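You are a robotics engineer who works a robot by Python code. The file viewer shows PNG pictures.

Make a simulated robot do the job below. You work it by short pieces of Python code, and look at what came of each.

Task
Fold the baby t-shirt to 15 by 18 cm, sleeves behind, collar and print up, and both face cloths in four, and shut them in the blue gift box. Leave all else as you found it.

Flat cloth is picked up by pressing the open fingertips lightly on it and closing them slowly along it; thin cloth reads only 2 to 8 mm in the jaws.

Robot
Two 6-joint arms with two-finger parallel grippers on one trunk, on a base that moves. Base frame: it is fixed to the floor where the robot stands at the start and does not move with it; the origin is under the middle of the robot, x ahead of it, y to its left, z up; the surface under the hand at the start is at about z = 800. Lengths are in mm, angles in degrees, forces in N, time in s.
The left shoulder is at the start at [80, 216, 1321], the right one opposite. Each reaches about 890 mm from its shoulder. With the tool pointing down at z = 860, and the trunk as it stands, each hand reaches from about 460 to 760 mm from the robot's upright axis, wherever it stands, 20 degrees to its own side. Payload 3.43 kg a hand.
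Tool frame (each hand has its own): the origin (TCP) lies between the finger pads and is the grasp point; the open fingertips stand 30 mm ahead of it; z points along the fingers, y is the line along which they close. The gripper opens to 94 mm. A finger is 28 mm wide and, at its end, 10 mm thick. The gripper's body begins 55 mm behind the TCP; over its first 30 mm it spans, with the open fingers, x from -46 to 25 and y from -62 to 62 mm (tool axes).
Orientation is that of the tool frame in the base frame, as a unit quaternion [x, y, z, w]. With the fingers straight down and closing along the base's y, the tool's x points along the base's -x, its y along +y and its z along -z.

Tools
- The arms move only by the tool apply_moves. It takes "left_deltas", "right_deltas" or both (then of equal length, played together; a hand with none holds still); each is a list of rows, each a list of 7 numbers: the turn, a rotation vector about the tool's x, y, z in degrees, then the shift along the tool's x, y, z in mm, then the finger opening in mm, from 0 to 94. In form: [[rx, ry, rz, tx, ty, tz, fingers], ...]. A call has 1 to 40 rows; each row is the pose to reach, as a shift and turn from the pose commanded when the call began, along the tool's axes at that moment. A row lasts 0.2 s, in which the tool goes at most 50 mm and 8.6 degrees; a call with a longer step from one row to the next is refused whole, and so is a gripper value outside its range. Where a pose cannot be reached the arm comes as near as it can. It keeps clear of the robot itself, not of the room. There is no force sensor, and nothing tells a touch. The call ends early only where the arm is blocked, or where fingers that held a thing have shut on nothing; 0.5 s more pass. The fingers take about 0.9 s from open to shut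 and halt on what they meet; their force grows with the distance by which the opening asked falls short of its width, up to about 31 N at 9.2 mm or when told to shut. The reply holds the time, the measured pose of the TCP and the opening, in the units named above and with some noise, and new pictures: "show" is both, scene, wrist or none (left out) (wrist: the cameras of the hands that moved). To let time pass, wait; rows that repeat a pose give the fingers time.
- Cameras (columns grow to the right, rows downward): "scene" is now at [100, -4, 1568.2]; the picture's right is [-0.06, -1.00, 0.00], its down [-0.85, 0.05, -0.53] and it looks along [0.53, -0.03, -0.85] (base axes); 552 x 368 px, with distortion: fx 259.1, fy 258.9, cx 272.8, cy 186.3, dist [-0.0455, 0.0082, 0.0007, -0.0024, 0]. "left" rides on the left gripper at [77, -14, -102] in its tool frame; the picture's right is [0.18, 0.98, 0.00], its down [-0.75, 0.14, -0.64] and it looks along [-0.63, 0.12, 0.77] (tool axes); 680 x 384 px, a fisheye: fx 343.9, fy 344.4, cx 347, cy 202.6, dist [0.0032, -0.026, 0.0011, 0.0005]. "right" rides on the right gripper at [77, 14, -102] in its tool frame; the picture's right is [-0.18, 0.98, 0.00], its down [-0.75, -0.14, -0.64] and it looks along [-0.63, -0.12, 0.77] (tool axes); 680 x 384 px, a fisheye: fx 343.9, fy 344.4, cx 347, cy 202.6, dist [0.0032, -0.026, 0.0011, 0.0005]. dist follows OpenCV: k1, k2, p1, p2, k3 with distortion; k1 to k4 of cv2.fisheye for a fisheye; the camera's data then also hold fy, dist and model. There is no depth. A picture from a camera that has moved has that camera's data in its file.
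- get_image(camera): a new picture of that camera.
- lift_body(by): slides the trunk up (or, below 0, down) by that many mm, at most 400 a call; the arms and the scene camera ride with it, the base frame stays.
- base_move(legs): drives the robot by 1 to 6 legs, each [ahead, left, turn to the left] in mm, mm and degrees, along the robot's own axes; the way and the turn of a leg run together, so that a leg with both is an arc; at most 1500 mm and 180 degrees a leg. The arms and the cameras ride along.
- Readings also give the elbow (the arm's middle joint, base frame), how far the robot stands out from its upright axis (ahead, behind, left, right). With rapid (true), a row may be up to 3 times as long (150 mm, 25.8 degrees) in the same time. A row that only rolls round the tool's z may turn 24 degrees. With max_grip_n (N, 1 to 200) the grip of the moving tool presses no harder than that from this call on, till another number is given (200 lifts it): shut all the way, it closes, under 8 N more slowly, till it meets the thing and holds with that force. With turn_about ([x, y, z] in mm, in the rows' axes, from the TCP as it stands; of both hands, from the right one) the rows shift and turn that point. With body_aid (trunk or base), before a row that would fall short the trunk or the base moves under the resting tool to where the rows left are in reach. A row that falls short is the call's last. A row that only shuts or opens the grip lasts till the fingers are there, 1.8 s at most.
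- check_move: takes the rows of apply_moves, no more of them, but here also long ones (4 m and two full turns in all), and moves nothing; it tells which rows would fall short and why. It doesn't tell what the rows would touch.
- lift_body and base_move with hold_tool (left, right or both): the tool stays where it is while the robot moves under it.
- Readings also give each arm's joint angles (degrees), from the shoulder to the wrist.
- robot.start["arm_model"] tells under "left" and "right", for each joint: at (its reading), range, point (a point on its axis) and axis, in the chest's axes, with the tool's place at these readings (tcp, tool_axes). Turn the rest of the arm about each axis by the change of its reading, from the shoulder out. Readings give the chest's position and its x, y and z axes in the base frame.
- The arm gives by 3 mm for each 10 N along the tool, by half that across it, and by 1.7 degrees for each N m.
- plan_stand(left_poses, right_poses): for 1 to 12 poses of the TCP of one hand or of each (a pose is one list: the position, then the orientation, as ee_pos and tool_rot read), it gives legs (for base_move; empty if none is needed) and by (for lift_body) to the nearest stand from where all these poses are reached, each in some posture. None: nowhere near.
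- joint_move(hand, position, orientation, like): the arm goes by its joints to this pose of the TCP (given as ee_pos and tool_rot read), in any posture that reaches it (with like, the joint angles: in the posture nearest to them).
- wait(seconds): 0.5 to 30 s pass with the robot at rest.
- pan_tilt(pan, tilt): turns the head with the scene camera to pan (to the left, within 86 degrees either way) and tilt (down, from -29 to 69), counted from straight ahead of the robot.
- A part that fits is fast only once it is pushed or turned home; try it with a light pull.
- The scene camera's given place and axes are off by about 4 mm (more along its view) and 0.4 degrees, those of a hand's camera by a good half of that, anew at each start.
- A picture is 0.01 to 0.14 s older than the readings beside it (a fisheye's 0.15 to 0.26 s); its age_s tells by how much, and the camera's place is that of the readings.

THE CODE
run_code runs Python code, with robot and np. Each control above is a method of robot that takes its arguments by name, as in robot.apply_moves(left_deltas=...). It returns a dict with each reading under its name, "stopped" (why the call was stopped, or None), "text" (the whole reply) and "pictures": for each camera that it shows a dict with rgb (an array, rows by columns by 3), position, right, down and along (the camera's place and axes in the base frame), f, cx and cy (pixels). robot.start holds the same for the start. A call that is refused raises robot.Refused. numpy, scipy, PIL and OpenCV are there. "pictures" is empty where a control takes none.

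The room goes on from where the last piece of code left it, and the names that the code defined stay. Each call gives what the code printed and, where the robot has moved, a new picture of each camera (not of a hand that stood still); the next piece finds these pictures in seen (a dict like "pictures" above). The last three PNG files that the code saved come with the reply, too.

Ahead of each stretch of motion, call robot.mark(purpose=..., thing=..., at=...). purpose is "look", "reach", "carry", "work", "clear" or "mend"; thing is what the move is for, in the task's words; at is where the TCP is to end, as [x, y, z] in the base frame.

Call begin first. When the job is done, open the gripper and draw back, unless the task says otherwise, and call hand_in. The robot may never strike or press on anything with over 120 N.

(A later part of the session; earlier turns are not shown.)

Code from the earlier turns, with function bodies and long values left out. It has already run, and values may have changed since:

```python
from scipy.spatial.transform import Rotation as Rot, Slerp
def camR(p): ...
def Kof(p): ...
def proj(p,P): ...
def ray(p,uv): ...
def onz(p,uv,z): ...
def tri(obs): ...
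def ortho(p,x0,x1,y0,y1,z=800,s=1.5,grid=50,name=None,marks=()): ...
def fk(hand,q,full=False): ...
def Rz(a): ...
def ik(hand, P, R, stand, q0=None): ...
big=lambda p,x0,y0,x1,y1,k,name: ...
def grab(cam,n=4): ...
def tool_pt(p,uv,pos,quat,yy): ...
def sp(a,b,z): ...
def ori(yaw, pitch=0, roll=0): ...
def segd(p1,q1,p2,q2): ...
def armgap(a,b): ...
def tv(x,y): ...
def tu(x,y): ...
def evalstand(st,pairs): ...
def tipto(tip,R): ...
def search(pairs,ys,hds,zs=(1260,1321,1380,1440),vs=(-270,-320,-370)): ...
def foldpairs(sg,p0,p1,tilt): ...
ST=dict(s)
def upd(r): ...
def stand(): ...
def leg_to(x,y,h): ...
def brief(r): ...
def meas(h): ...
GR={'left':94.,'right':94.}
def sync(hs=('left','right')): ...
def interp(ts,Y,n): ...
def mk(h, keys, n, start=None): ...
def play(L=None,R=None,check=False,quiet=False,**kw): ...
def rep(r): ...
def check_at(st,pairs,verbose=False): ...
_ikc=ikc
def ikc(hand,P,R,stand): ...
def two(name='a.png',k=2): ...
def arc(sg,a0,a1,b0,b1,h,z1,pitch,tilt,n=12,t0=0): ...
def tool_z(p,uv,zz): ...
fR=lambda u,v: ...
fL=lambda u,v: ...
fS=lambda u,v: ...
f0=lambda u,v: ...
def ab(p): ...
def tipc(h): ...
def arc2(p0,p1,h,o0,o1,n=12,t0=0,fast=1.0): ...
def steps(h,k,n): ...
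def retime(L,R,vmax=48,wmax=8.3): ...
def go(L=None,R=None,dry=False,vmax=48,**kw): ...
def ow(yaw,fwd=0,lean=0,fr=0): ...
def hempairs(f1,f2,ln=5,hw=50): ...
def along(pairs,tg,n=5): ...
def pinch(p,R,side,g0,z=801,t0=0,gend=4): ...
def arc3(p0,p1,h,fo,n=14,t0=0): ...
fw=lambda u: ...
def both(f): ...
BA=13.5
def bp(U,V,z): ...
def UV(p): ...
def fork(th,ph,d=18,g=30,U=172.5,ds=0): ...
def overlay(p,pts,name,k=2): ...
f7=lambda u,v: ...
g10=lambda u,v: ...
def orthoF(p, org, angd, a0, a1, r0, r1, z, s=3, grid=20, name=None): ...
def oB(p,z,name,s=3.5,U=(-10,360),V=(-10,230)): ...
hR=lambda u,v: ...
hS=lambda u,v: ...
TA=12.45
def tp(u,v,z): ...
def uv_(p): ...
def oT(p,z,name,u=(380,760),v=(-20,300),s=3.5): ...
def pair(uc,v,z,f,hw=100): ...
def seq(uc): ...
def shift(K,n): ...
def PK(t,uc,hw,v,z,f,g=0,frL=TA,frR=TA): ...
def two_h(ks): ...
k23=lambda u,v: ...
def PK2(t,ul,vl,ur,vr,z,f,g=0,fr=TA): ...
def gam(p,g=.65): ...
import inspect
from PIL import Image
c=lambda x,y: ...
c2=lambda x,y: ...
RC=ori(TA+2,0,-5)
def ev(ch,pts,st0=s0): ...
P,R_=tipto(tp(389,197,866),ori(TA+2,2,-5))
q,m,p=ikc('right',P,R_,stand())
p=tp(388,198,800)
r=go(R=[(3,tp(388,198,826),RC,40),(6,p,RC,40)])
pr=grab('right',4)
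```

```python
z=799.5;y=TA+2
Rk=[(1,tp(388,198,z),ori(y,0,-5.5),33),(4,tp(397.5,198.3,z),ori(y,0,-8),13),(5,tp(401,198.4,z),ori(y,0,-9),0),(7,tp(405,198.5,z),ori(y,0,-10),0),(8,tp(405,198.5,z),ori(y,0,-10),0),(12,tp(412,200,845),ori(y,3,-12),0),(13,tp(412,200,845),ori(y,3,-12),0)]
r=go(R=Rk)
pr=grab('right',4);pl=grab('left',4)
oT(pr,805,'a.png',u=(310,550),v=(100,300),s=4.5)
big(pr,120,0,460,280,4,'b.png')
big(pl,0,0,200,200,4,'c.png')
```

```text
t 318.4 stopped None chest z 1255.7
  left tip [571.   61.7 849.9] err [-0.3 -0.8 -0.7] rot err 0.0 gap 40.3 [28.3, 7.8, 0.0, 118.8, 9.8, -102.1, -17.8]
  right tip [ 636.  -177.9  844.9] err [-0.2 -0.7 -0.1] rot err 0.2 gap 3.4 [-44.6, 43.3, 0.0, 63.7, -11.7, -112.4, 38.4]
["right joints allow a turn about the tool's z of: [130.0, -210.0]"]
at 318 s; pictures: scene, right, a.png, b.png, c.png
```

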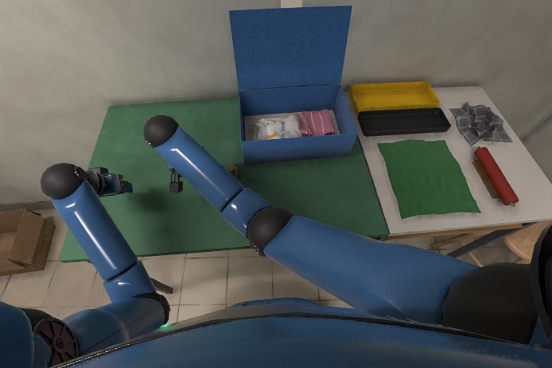

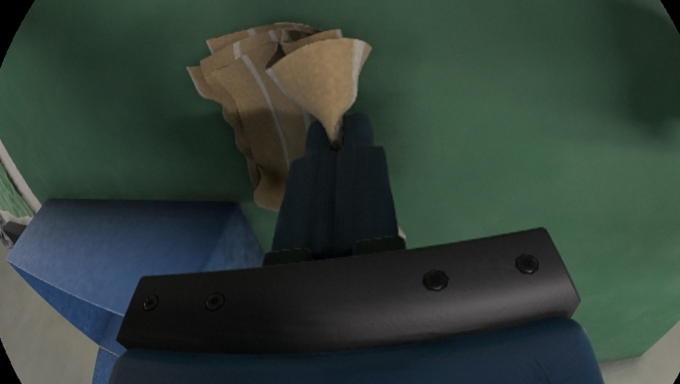

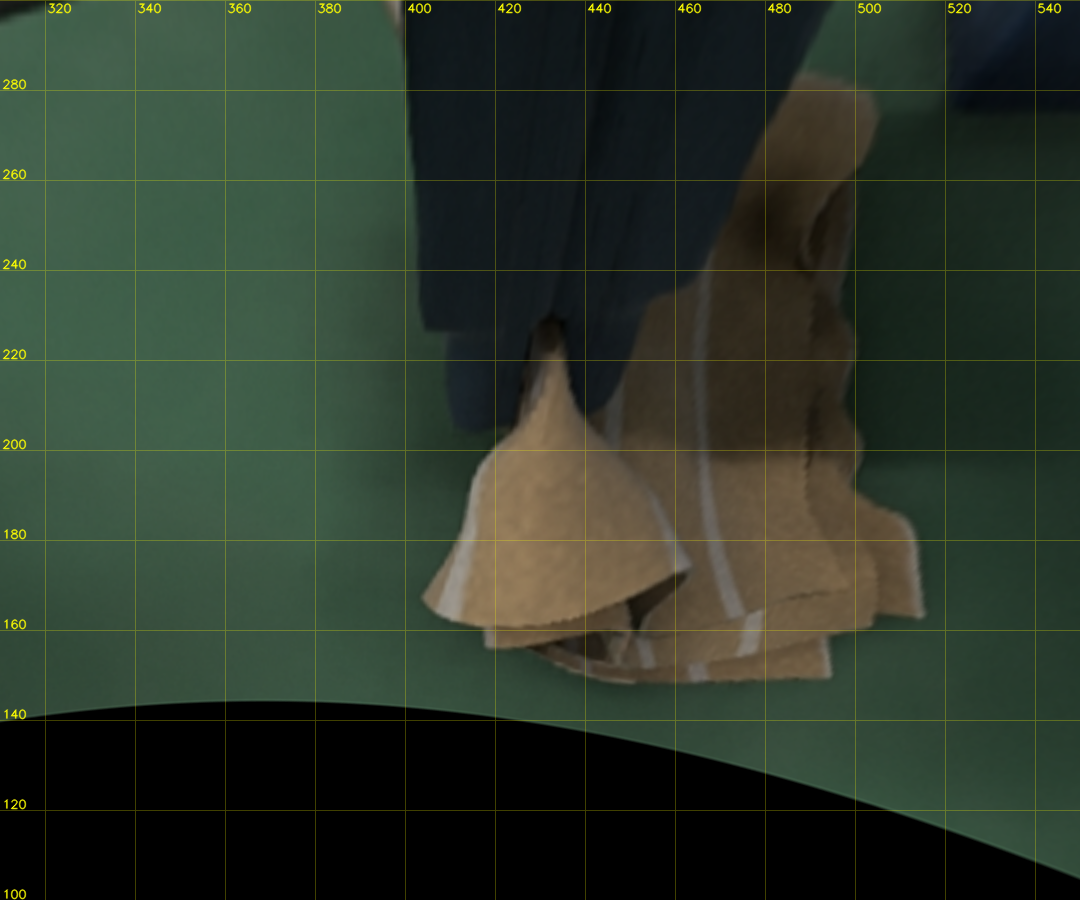

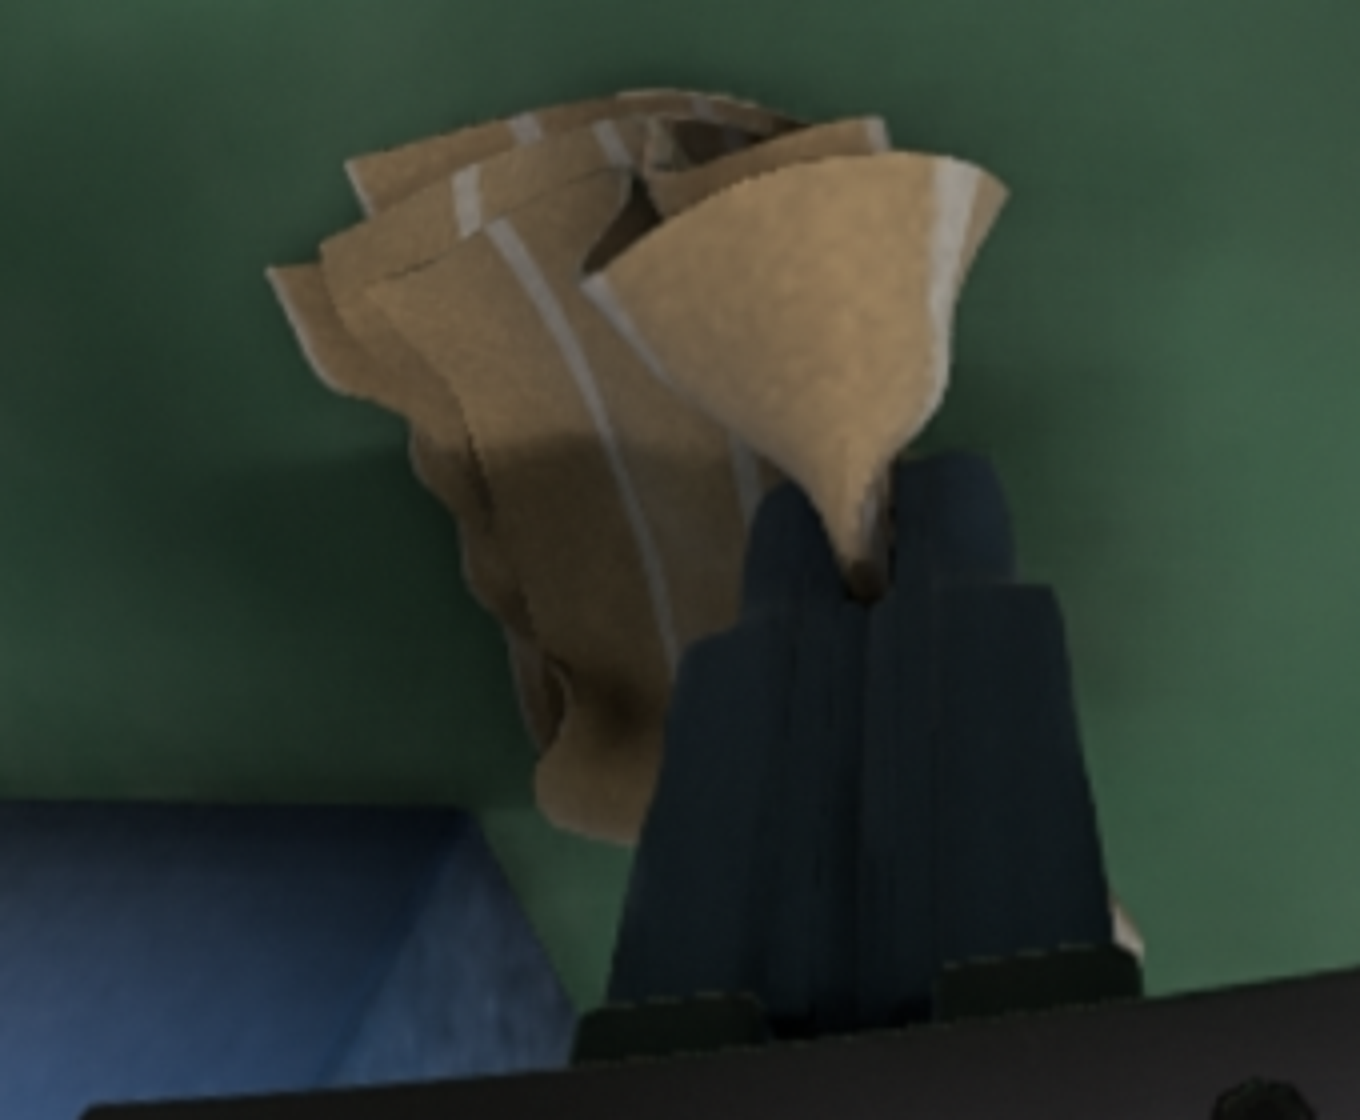

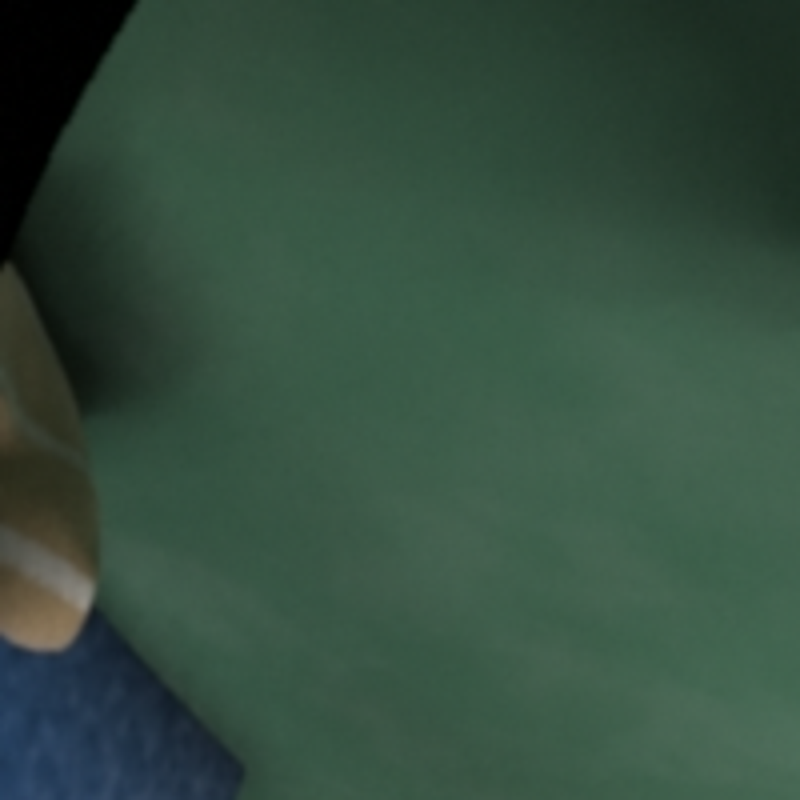

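```python
robot.mark(purpose='carry',thing='tan face cloth',at=list(map(float,tipto(bp(250,140,835),ori(BA,6,-28))[0])))
Rk=[(4,tp(428,232,900),ori(TA+2,14,-8),0),(8,tp(440,310,985),ori(BA,17,-8),0),(11,tp(455,375,1040),ori(BA,15,-10),0)]
go(R=Rk,dry=True)
r=go(R=Rk)
pr=grab('right',4);ps=grab('scene',4)
big(pr,160,0,500,280,4,'b.png')
big(ps,130,40,330,200,6,'c.png')
```

```text
right max step 35.6 4.0 margins [2, 2, 2, 2, 2, 2, 2, 3, 4, 7, 9]
gap [132, 141, 153, 164, 174, 189, 207, 226, 240, 250, 253]
every row is in reach
t 321.0 stopped None chest z 1255.7
  left tip [570.9  61.6 849.7] err [-0.4 -0.9 -0.9] rot err 0.0 gap 40.3 [28.3, 7.8, 0.0, 118.8, 9.8, -102.1, -17.8]
  right tip [ 815.7 -181.9 1040.5] err [-0.6 -0.5  0.5] rot err 0.2 gap 3.4 [-33.5, 69.3, 0.0, 45.9, -17.0, -106.6, 25.0]
["right joints allow a turn about the tool's z of: [140.0, -190.0]"]
at 321 s; pictures: scene, right, b.png, c.png
```

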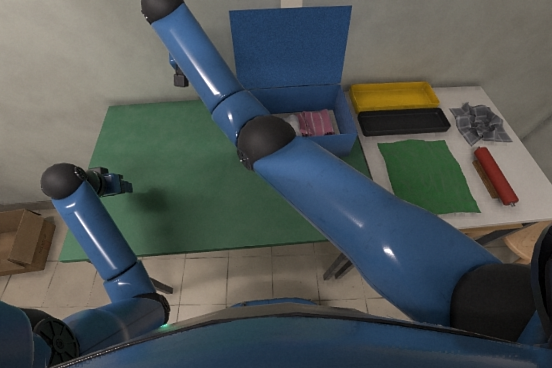

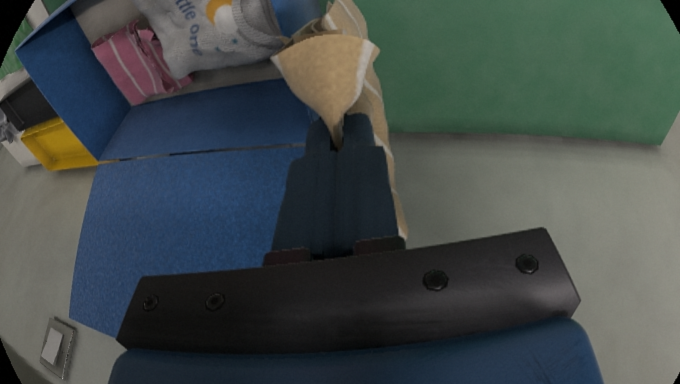

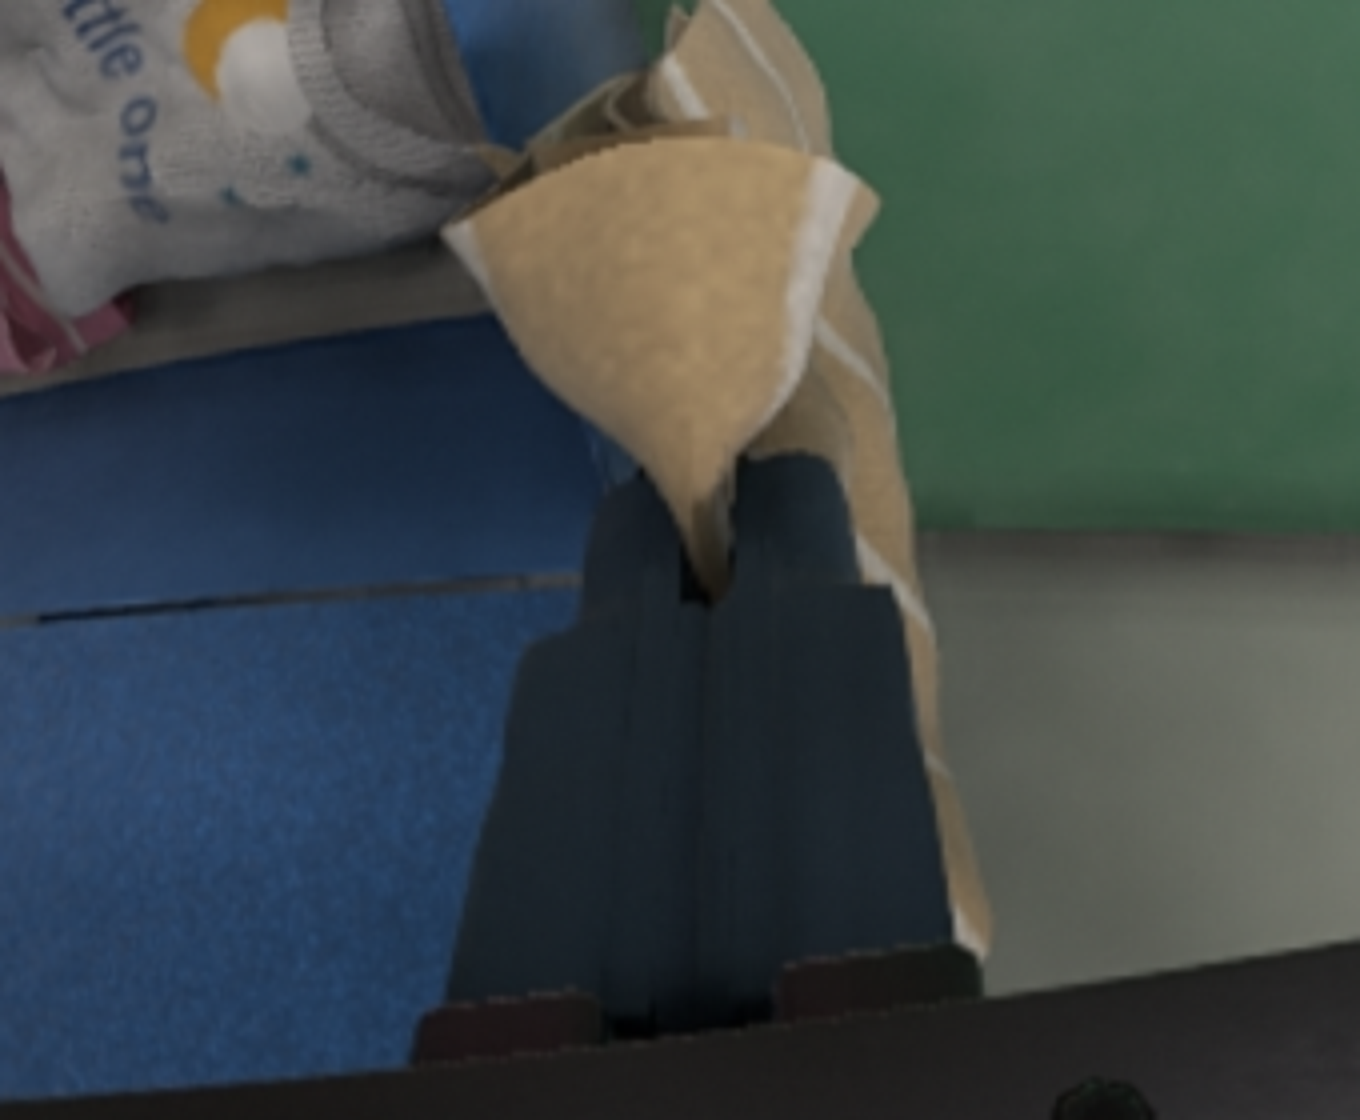

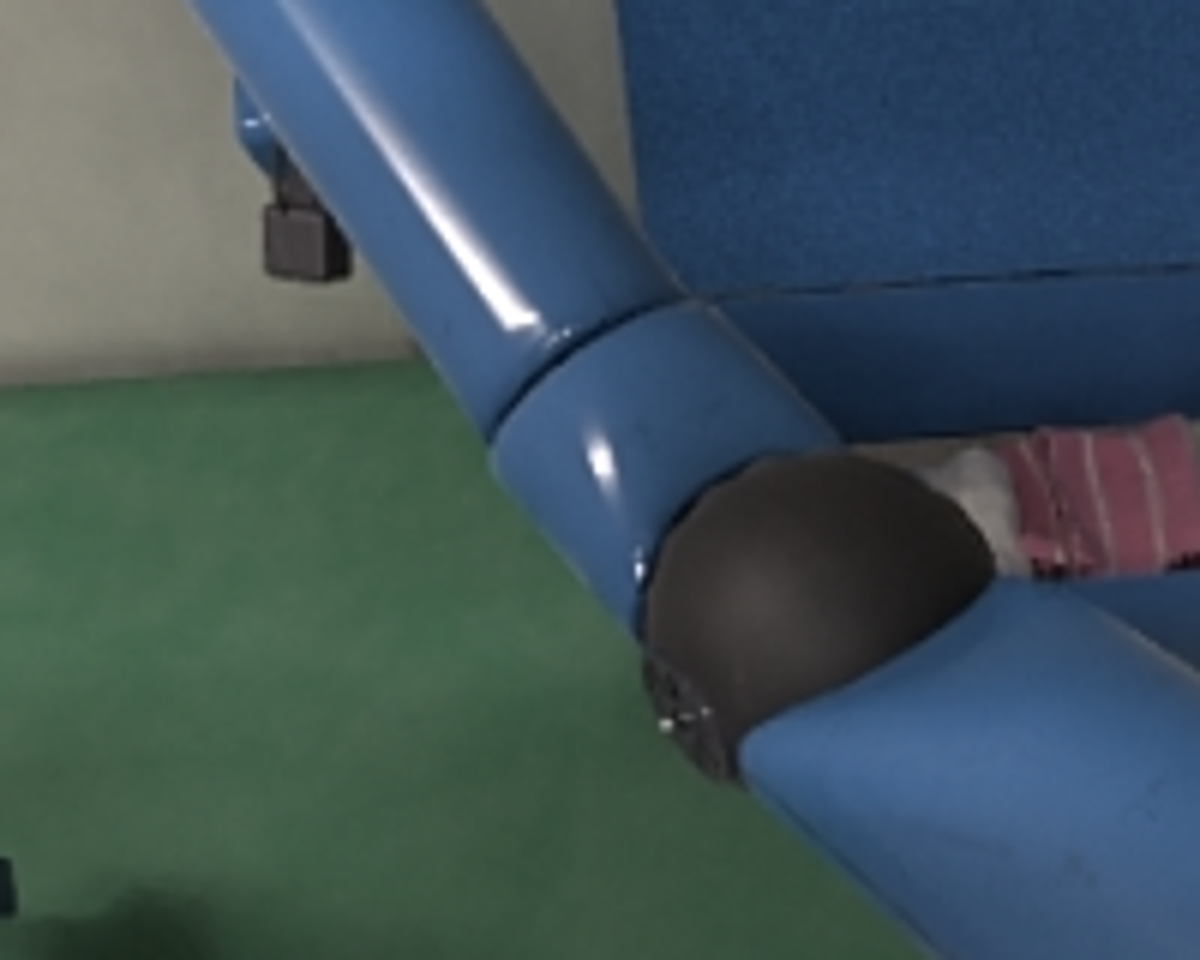

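```python
Rk=[(3,bp(50,130,1042),ori(BA,15,-14),0),(7,bp(200,138,1015),ori(BA,13,-20),0),(11,bp(300,140,955),ori(BA,8,-25),0),(12,bp(304,140,950),ori(BA,8,-25),0)]
go(R=Rk,dry=True)
r=go(R=Rk)
pr=grab('right',4);ps=grab('scene',4)
Image.fromarray(pr['rgb']).resize((1360,768),Image.BICUBIC).save('b.png')
big(ps,220,40,400,180,6,'c.png')
```

```text
right max step 40.0 2.3 margins [9, 7, 6, 5, 4, 3, 3, 4, 5, 7, 9, 11, 11]
gap [258, 267, 279, 289, 298, 306, 313, 318, 321, 323, 325, 325, 325]
every row is in reach
t 324.2 stopped None chest z 1255.7
  left tip [571.   61.6 849.8] err [-0.3 -0.8 -0.8] rot err 0.1 gap 40.3 [28.3, 7.8, 0.0, 118.7, 9.8, -102.1, -17.8]
  right tip [ 941.  -531.6  950.9] err [-0.1 -0.7  0.9] rot err 0.4 gap 3.4 [-5.0, 54.0, 0.0, 58.7, -26.3, -103.9, -6.3]
["right joints allow a turn about the tool's z of: [170.0, -160.0]"]
at 324 s; pictures: scene, right, b.png, c.png
```

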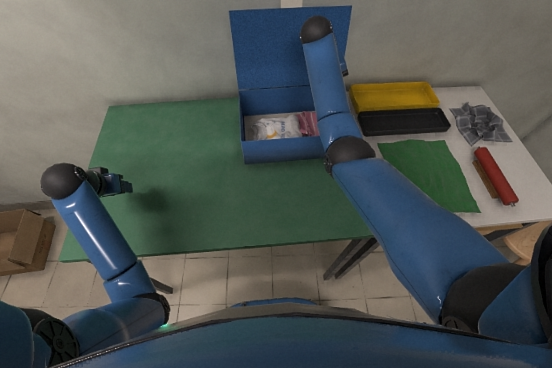

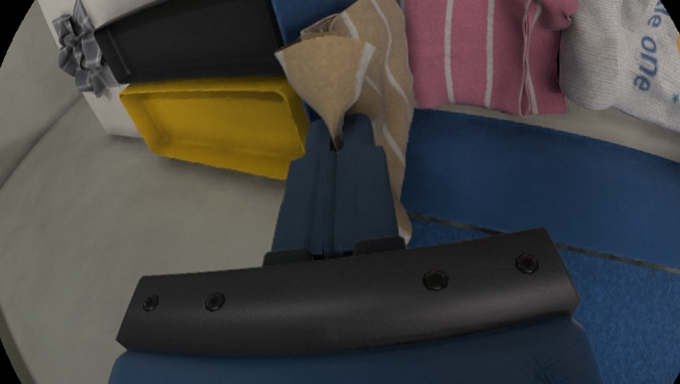

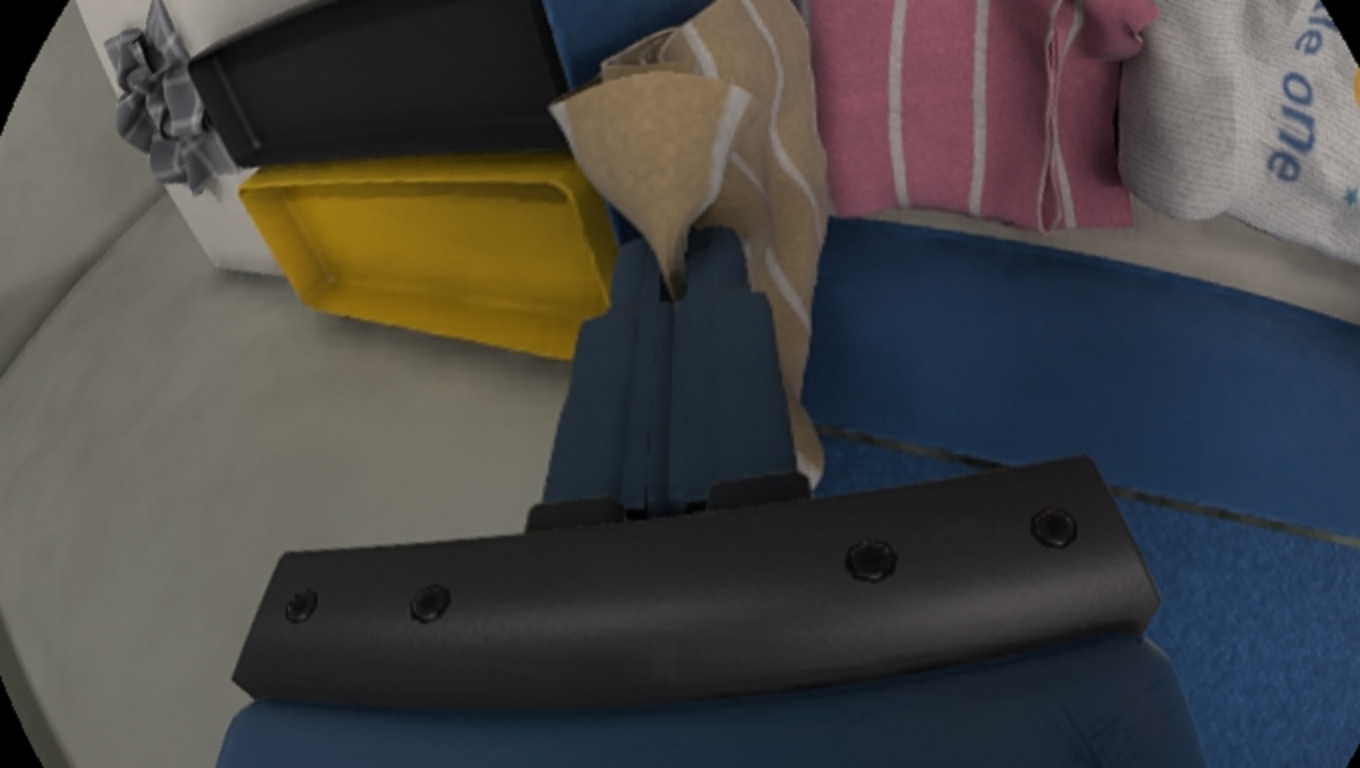

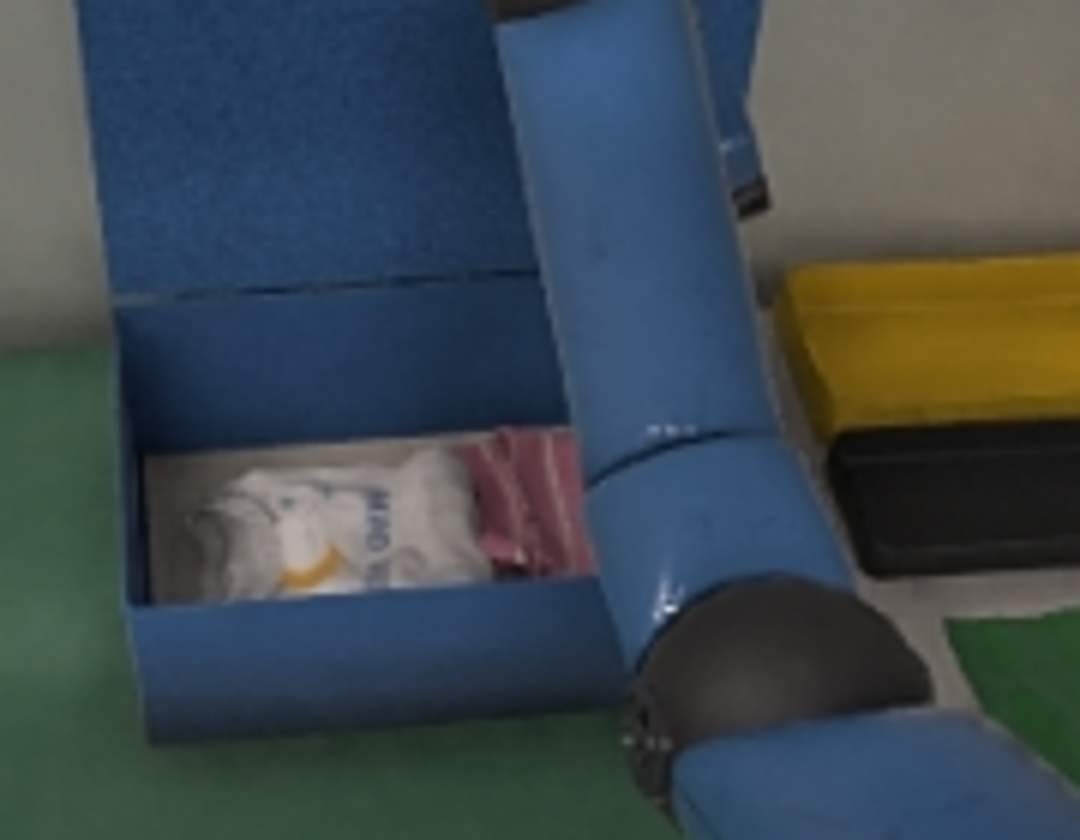

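```python
for uv in[(400,5),(408,45),(414,90),(409,150),(401,205)]:
    print(uv,[UV(onz(pr,[uv],z)[0]) for z in(855,865,880)])
print(UV(pr['position']))
Rk=[(2,bp(310,140,922),ori(BA,7,-25),0),(4,bp(292,140,895),ori(BA,7,-26),0),(6,bp(270,139,872),ori(BA,6,-27),0),(9,bp(246,138,846),ori(BA,7,-26),0)]
go(R=Rk,dry=True)
```

```text
(400, 5) [array([305. , 104.9, 855. ]), array([301.8, 101.8, 865. ]), array([296.9,  97.2, 880. ])]
(408, 45) [array([303. , 132.3, 855. ]), array([299.8, 127.8, 865. ]), array([295.1, 121.1, 880. ])]
(414, 90) [array([301.8, 166.3, 855. ]), array([298.7, 160.1, 865. ]), array([294.1, 150.8, 880. ])]
(409, 150) [array([309.5, 222.4, 855. ]), array([306. , 213.4, 865. ]), array([300.8, 199.8, 880. ])]
(401, 205) [array([321.6, 293.2, 855. ]), array([317.5, 280.6, 865. ]), array([311.4, 261.7, 880. ])]
[ 240.7   43.8 1053.1]
right max step 17.8 0.8 margins [12, 15, 16, 17, 14, 11, 9, 8, 8]
gap [326, 326, 325, 325, 324, 323, 322, 321, 321]
every row is in reach
at 324 s; pictures: scene
```

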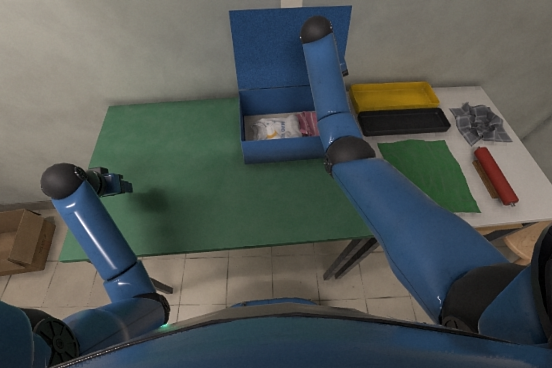

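```python
Rk=[(2,bp(321,138,928),ori(BA,7,-26),0),(4,bp(309,138,901),ori(BA,7,-27),0),(6,bp(286,138,876),ori(BA,6,-28),0),(8,bp(262,138,854),ori(BA,6,-27),0),(10,bp(243,138,842),ori(BA,7,-26),0)]
go(R=Rk,dry=True)
r=go(R=Rk)
pr=grab('right',4);ps=grab('scene',4)
Image.fromarray(pr['rgb']).resize((1360,768),Image.BICUBIC).save('b.png')
oB(pr,830,'a.png',6,(170,350),(50,220))
big(ps,220,40,400,180,6,'c.png')
```

```text
right max step 17.6 0.8 margins [12, 14, 15, 17, 15, 12, 10, 8, 7, 7]
gap [326, 326, 326, 325, 325, 324, 323, 322, 321, 321]
every row is in reach
t 326.8 stopped None chest z 1255.7
  left tip [571.   61.5 849.8] err [-0.3 -0.9 -0.8] rot err 0.1 gap 40.3 [28.3, 7.8, 0.0, 118.7, 9.8, -102.1, -17.8]
  right tip [ 924.2 -473.1  843.1] err [-0.7 -1.1  1.1] rot err 0.3 gap 3.4 [-10.8, 53.2, 0.0, 40.7, -26.8, -90.6, 7.2]
["right joints allow a turn about the tool's z of: [160.0, -180.0]"]
at 327 s; pictures: scene, right, b.png, a.png, c.png
```

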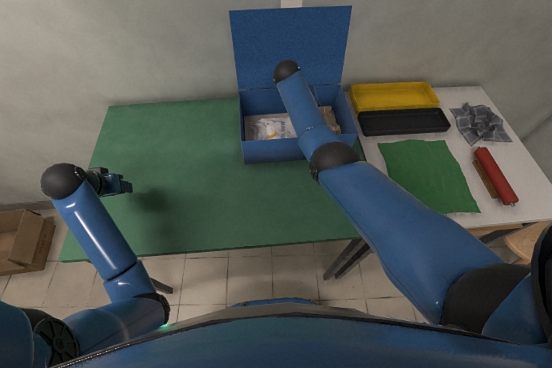

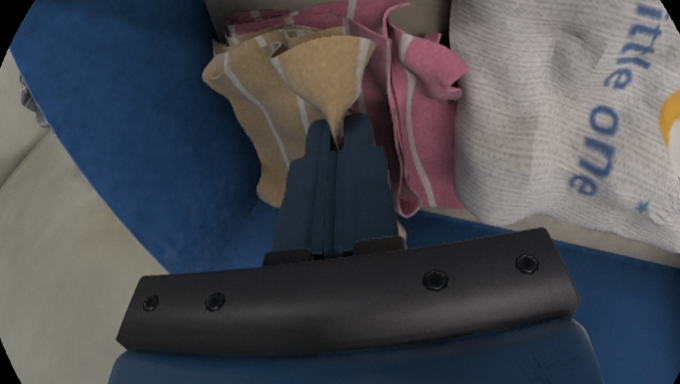

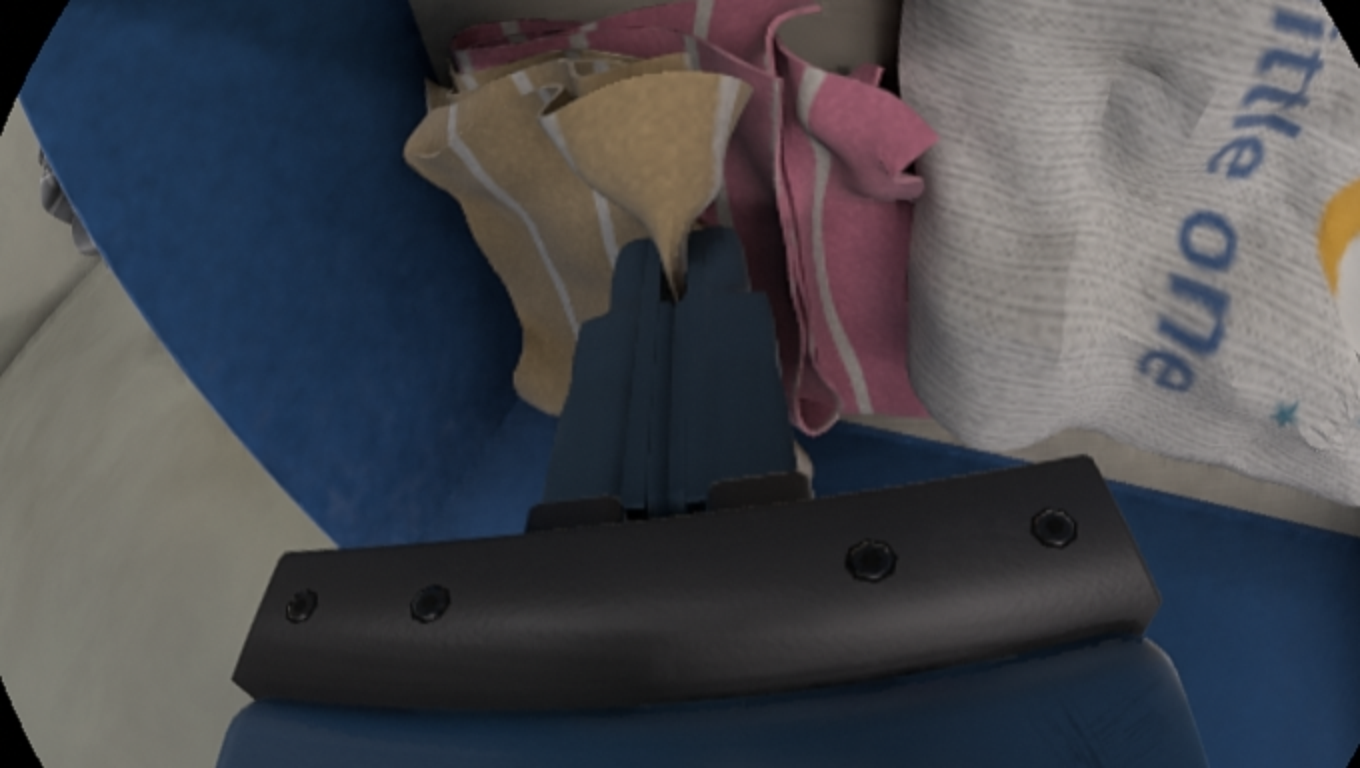

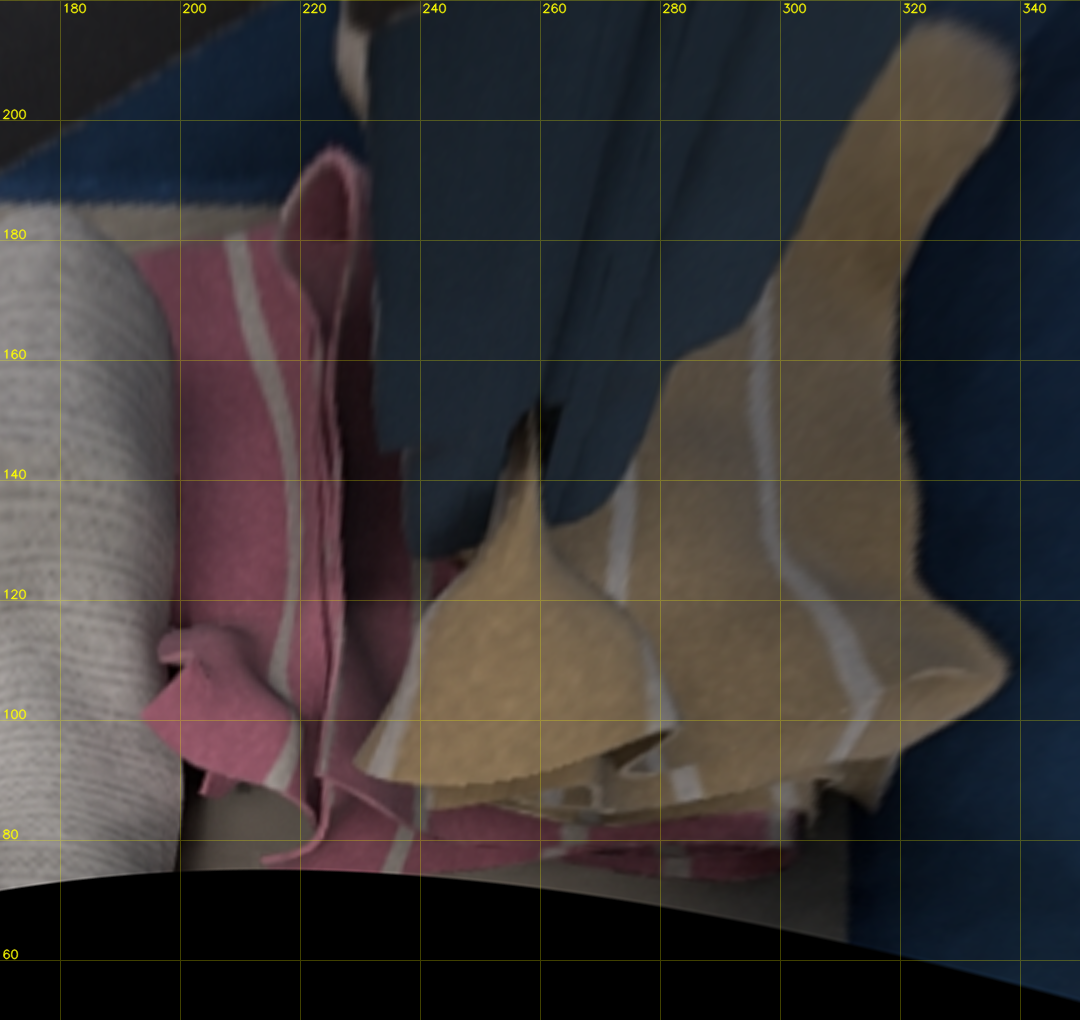

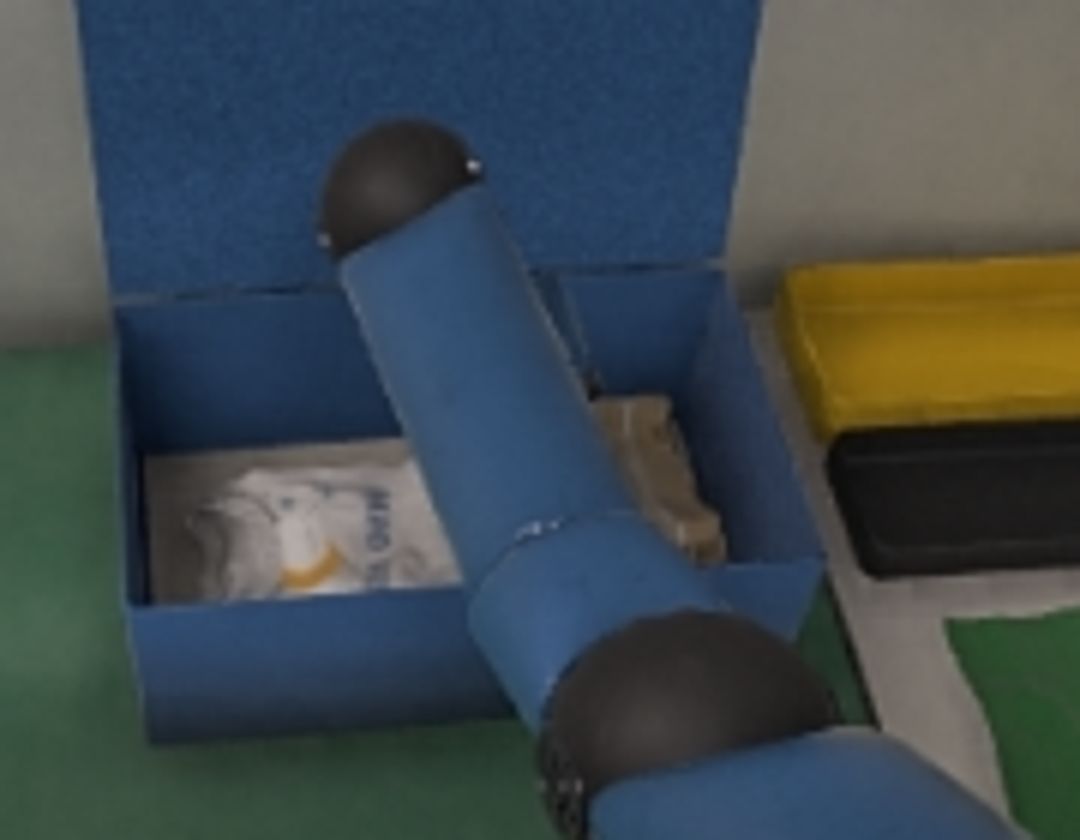

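```python
print(UV(tipc('right')), GR)
robot.mark(purpose='clear',thing='tan face cloth',at=list(map(float,tipto(bp(250,135,895),ori(BA,5,0))[0])))
Rk=[(2,bp(241,138,837),ori(BA,6,-19),13),(4,bp(236,138,835),ori(BA,5,-7),20),(6,bp(231,138,832),ori(BA,4,5),20),(8,bp(223,138,829),ori(BA,4,12),19),(10,bp(226,137,858),ori(BA,4,8),26),(12,bp(250,135,895),ori(BA,5,0),50),(13,bp(250,135,895),ori(BA,5,0),60)]
go(R=Rk,dry=True)
r=go(R=Rk)
pr=grab('right',4);ps=grab('scene',4)
Image.fromarray(pr['rgb']).resize((1360,768),Image.BICUBIC).save('b.png')
oB(pr,828,'a.png',6,(170,350),(50,220))
big(ps,220,40,400,180,6,'c.png')
```

```text
[243. 138. 842.] {'left': 40.0, 'right': 0.0}
right max step 25.0 6.4 margins [8, 8, 9, 10, 9, 8, 7, 7, 9, 12, 16, 13, 13]
gap [322, 323, 324, 326, 327, 327, 327, 327, 327, 327, 327, 327, 327]
every row is in reach
t 329.5 stopped None chest z 1255.7
  left tip [570.9  61.6 849.7] err [-0.4 -0.9 -0.9] rot err 0.0 gap 40.3 [28.3, 7.8, 0.0, 118.7, 9.8, -102.1, -17.8]
  right tip [ 923.  -479.9  896.1] err [-0.6 -0.3  1.1] rot err 0.4 gap 59.8 [-0.8, 54.1, 0.0, 53.0, 0.1, -102.2, 0.1]
["right joints allow a turn about the tool's z of: [170.0, -170.0]"]
at 330 s; pictures: scene, right, b.png, a.png, c.png
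```

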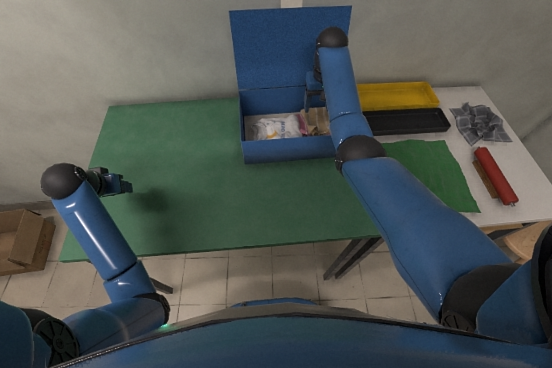

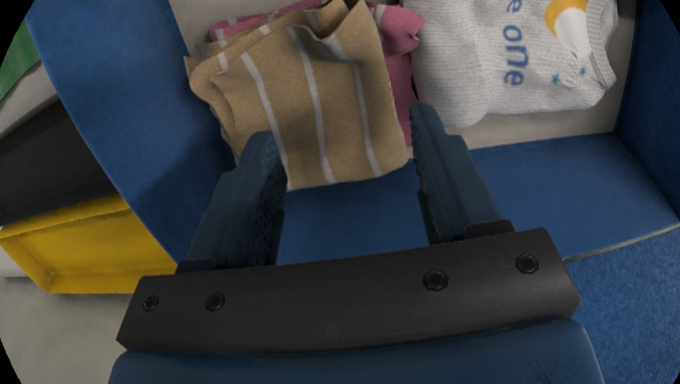

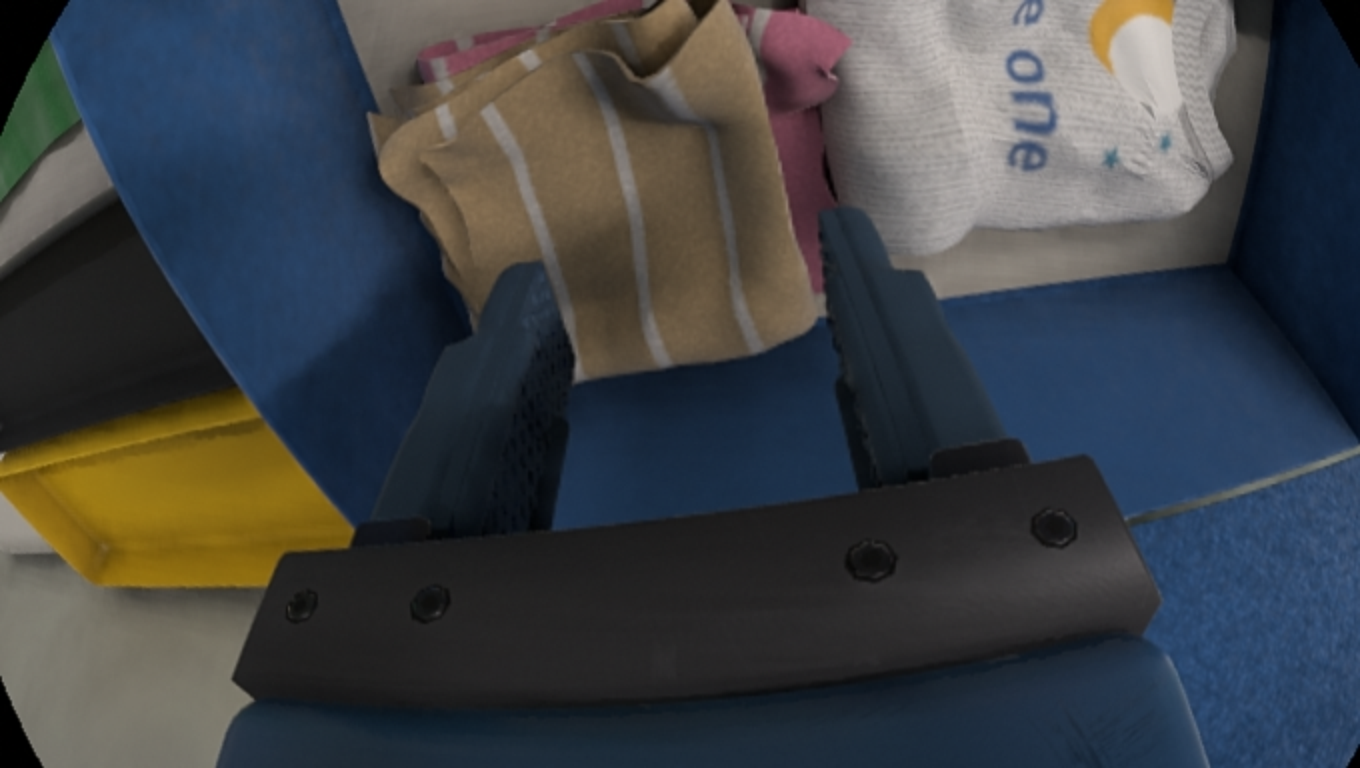

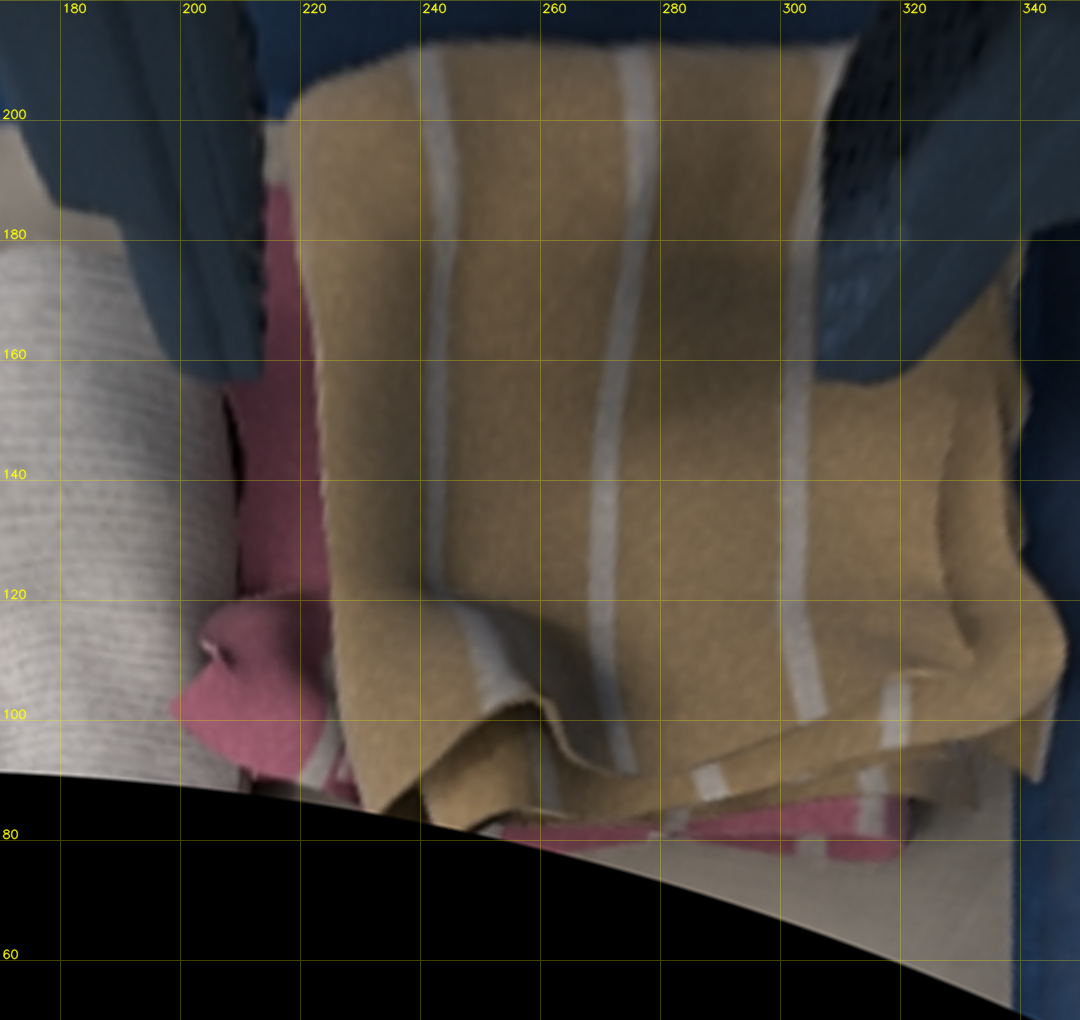

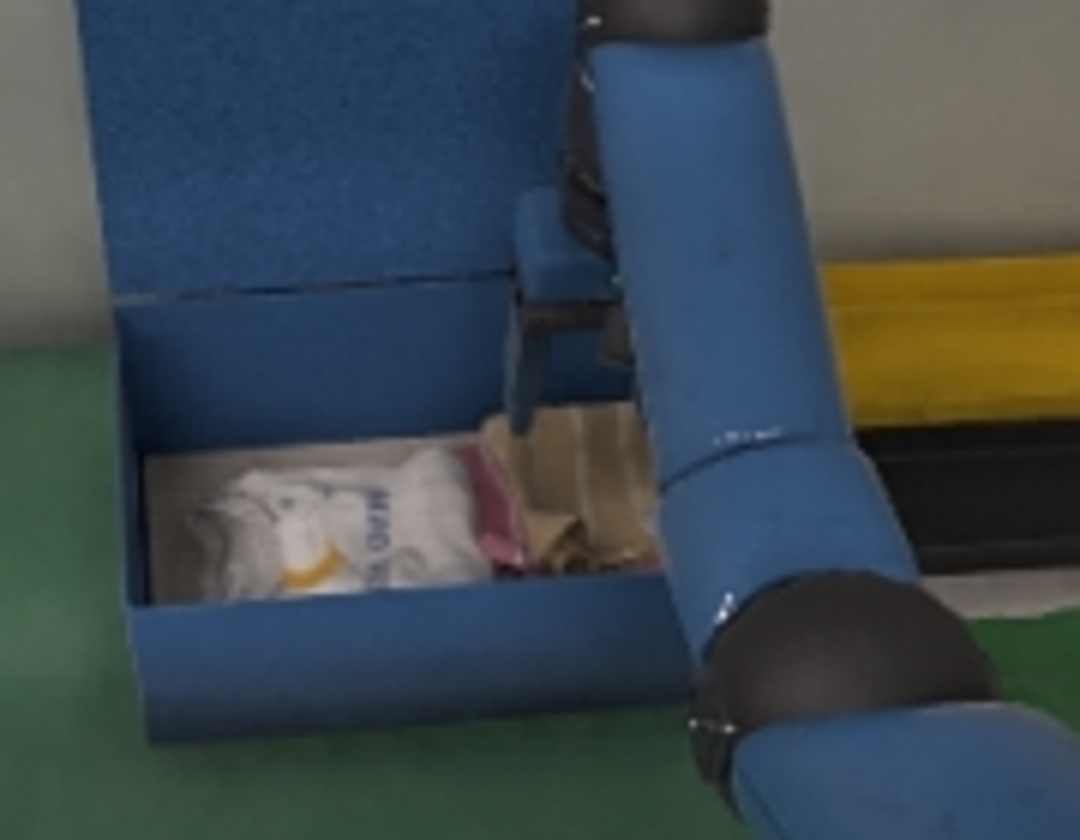

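```python
ps=grab('scene',8)
sc=lambda x,y:np.array([220+(x+.5)/6-.5,40+(y+.5)/6-.5])
for n,a,b in[('hump',c2(635,78),sc(572,516)),('far-left',c2(815,325),sc(485,422)),('stripe far',c2(665,365),sc(573,410)),('pink corner',c2(850,42),sc(480,545))]:
    X,e=tri([(pr,a),(ps,b)]);print(n,UV(X),e)
big(ps,215,0,375,110,7,'c.png')
```

```text
hump [252.   98.8 847.3] [array([12.3,  0.7]), array([1.9, 0.2])]
far-left [217.6 213.8 814.2] [array([-0.5, -0.7]), array([-0.1, -0.2])]
stripe far [284.4 248.4 784.5] [array([0.2, 0.1]), array([0., 0.])]
pink corner [196.9 103.9 824.1] [array([1.7, 1. ]), array([0.3, 0.2])]
at 330 s; pictures: c.png
```

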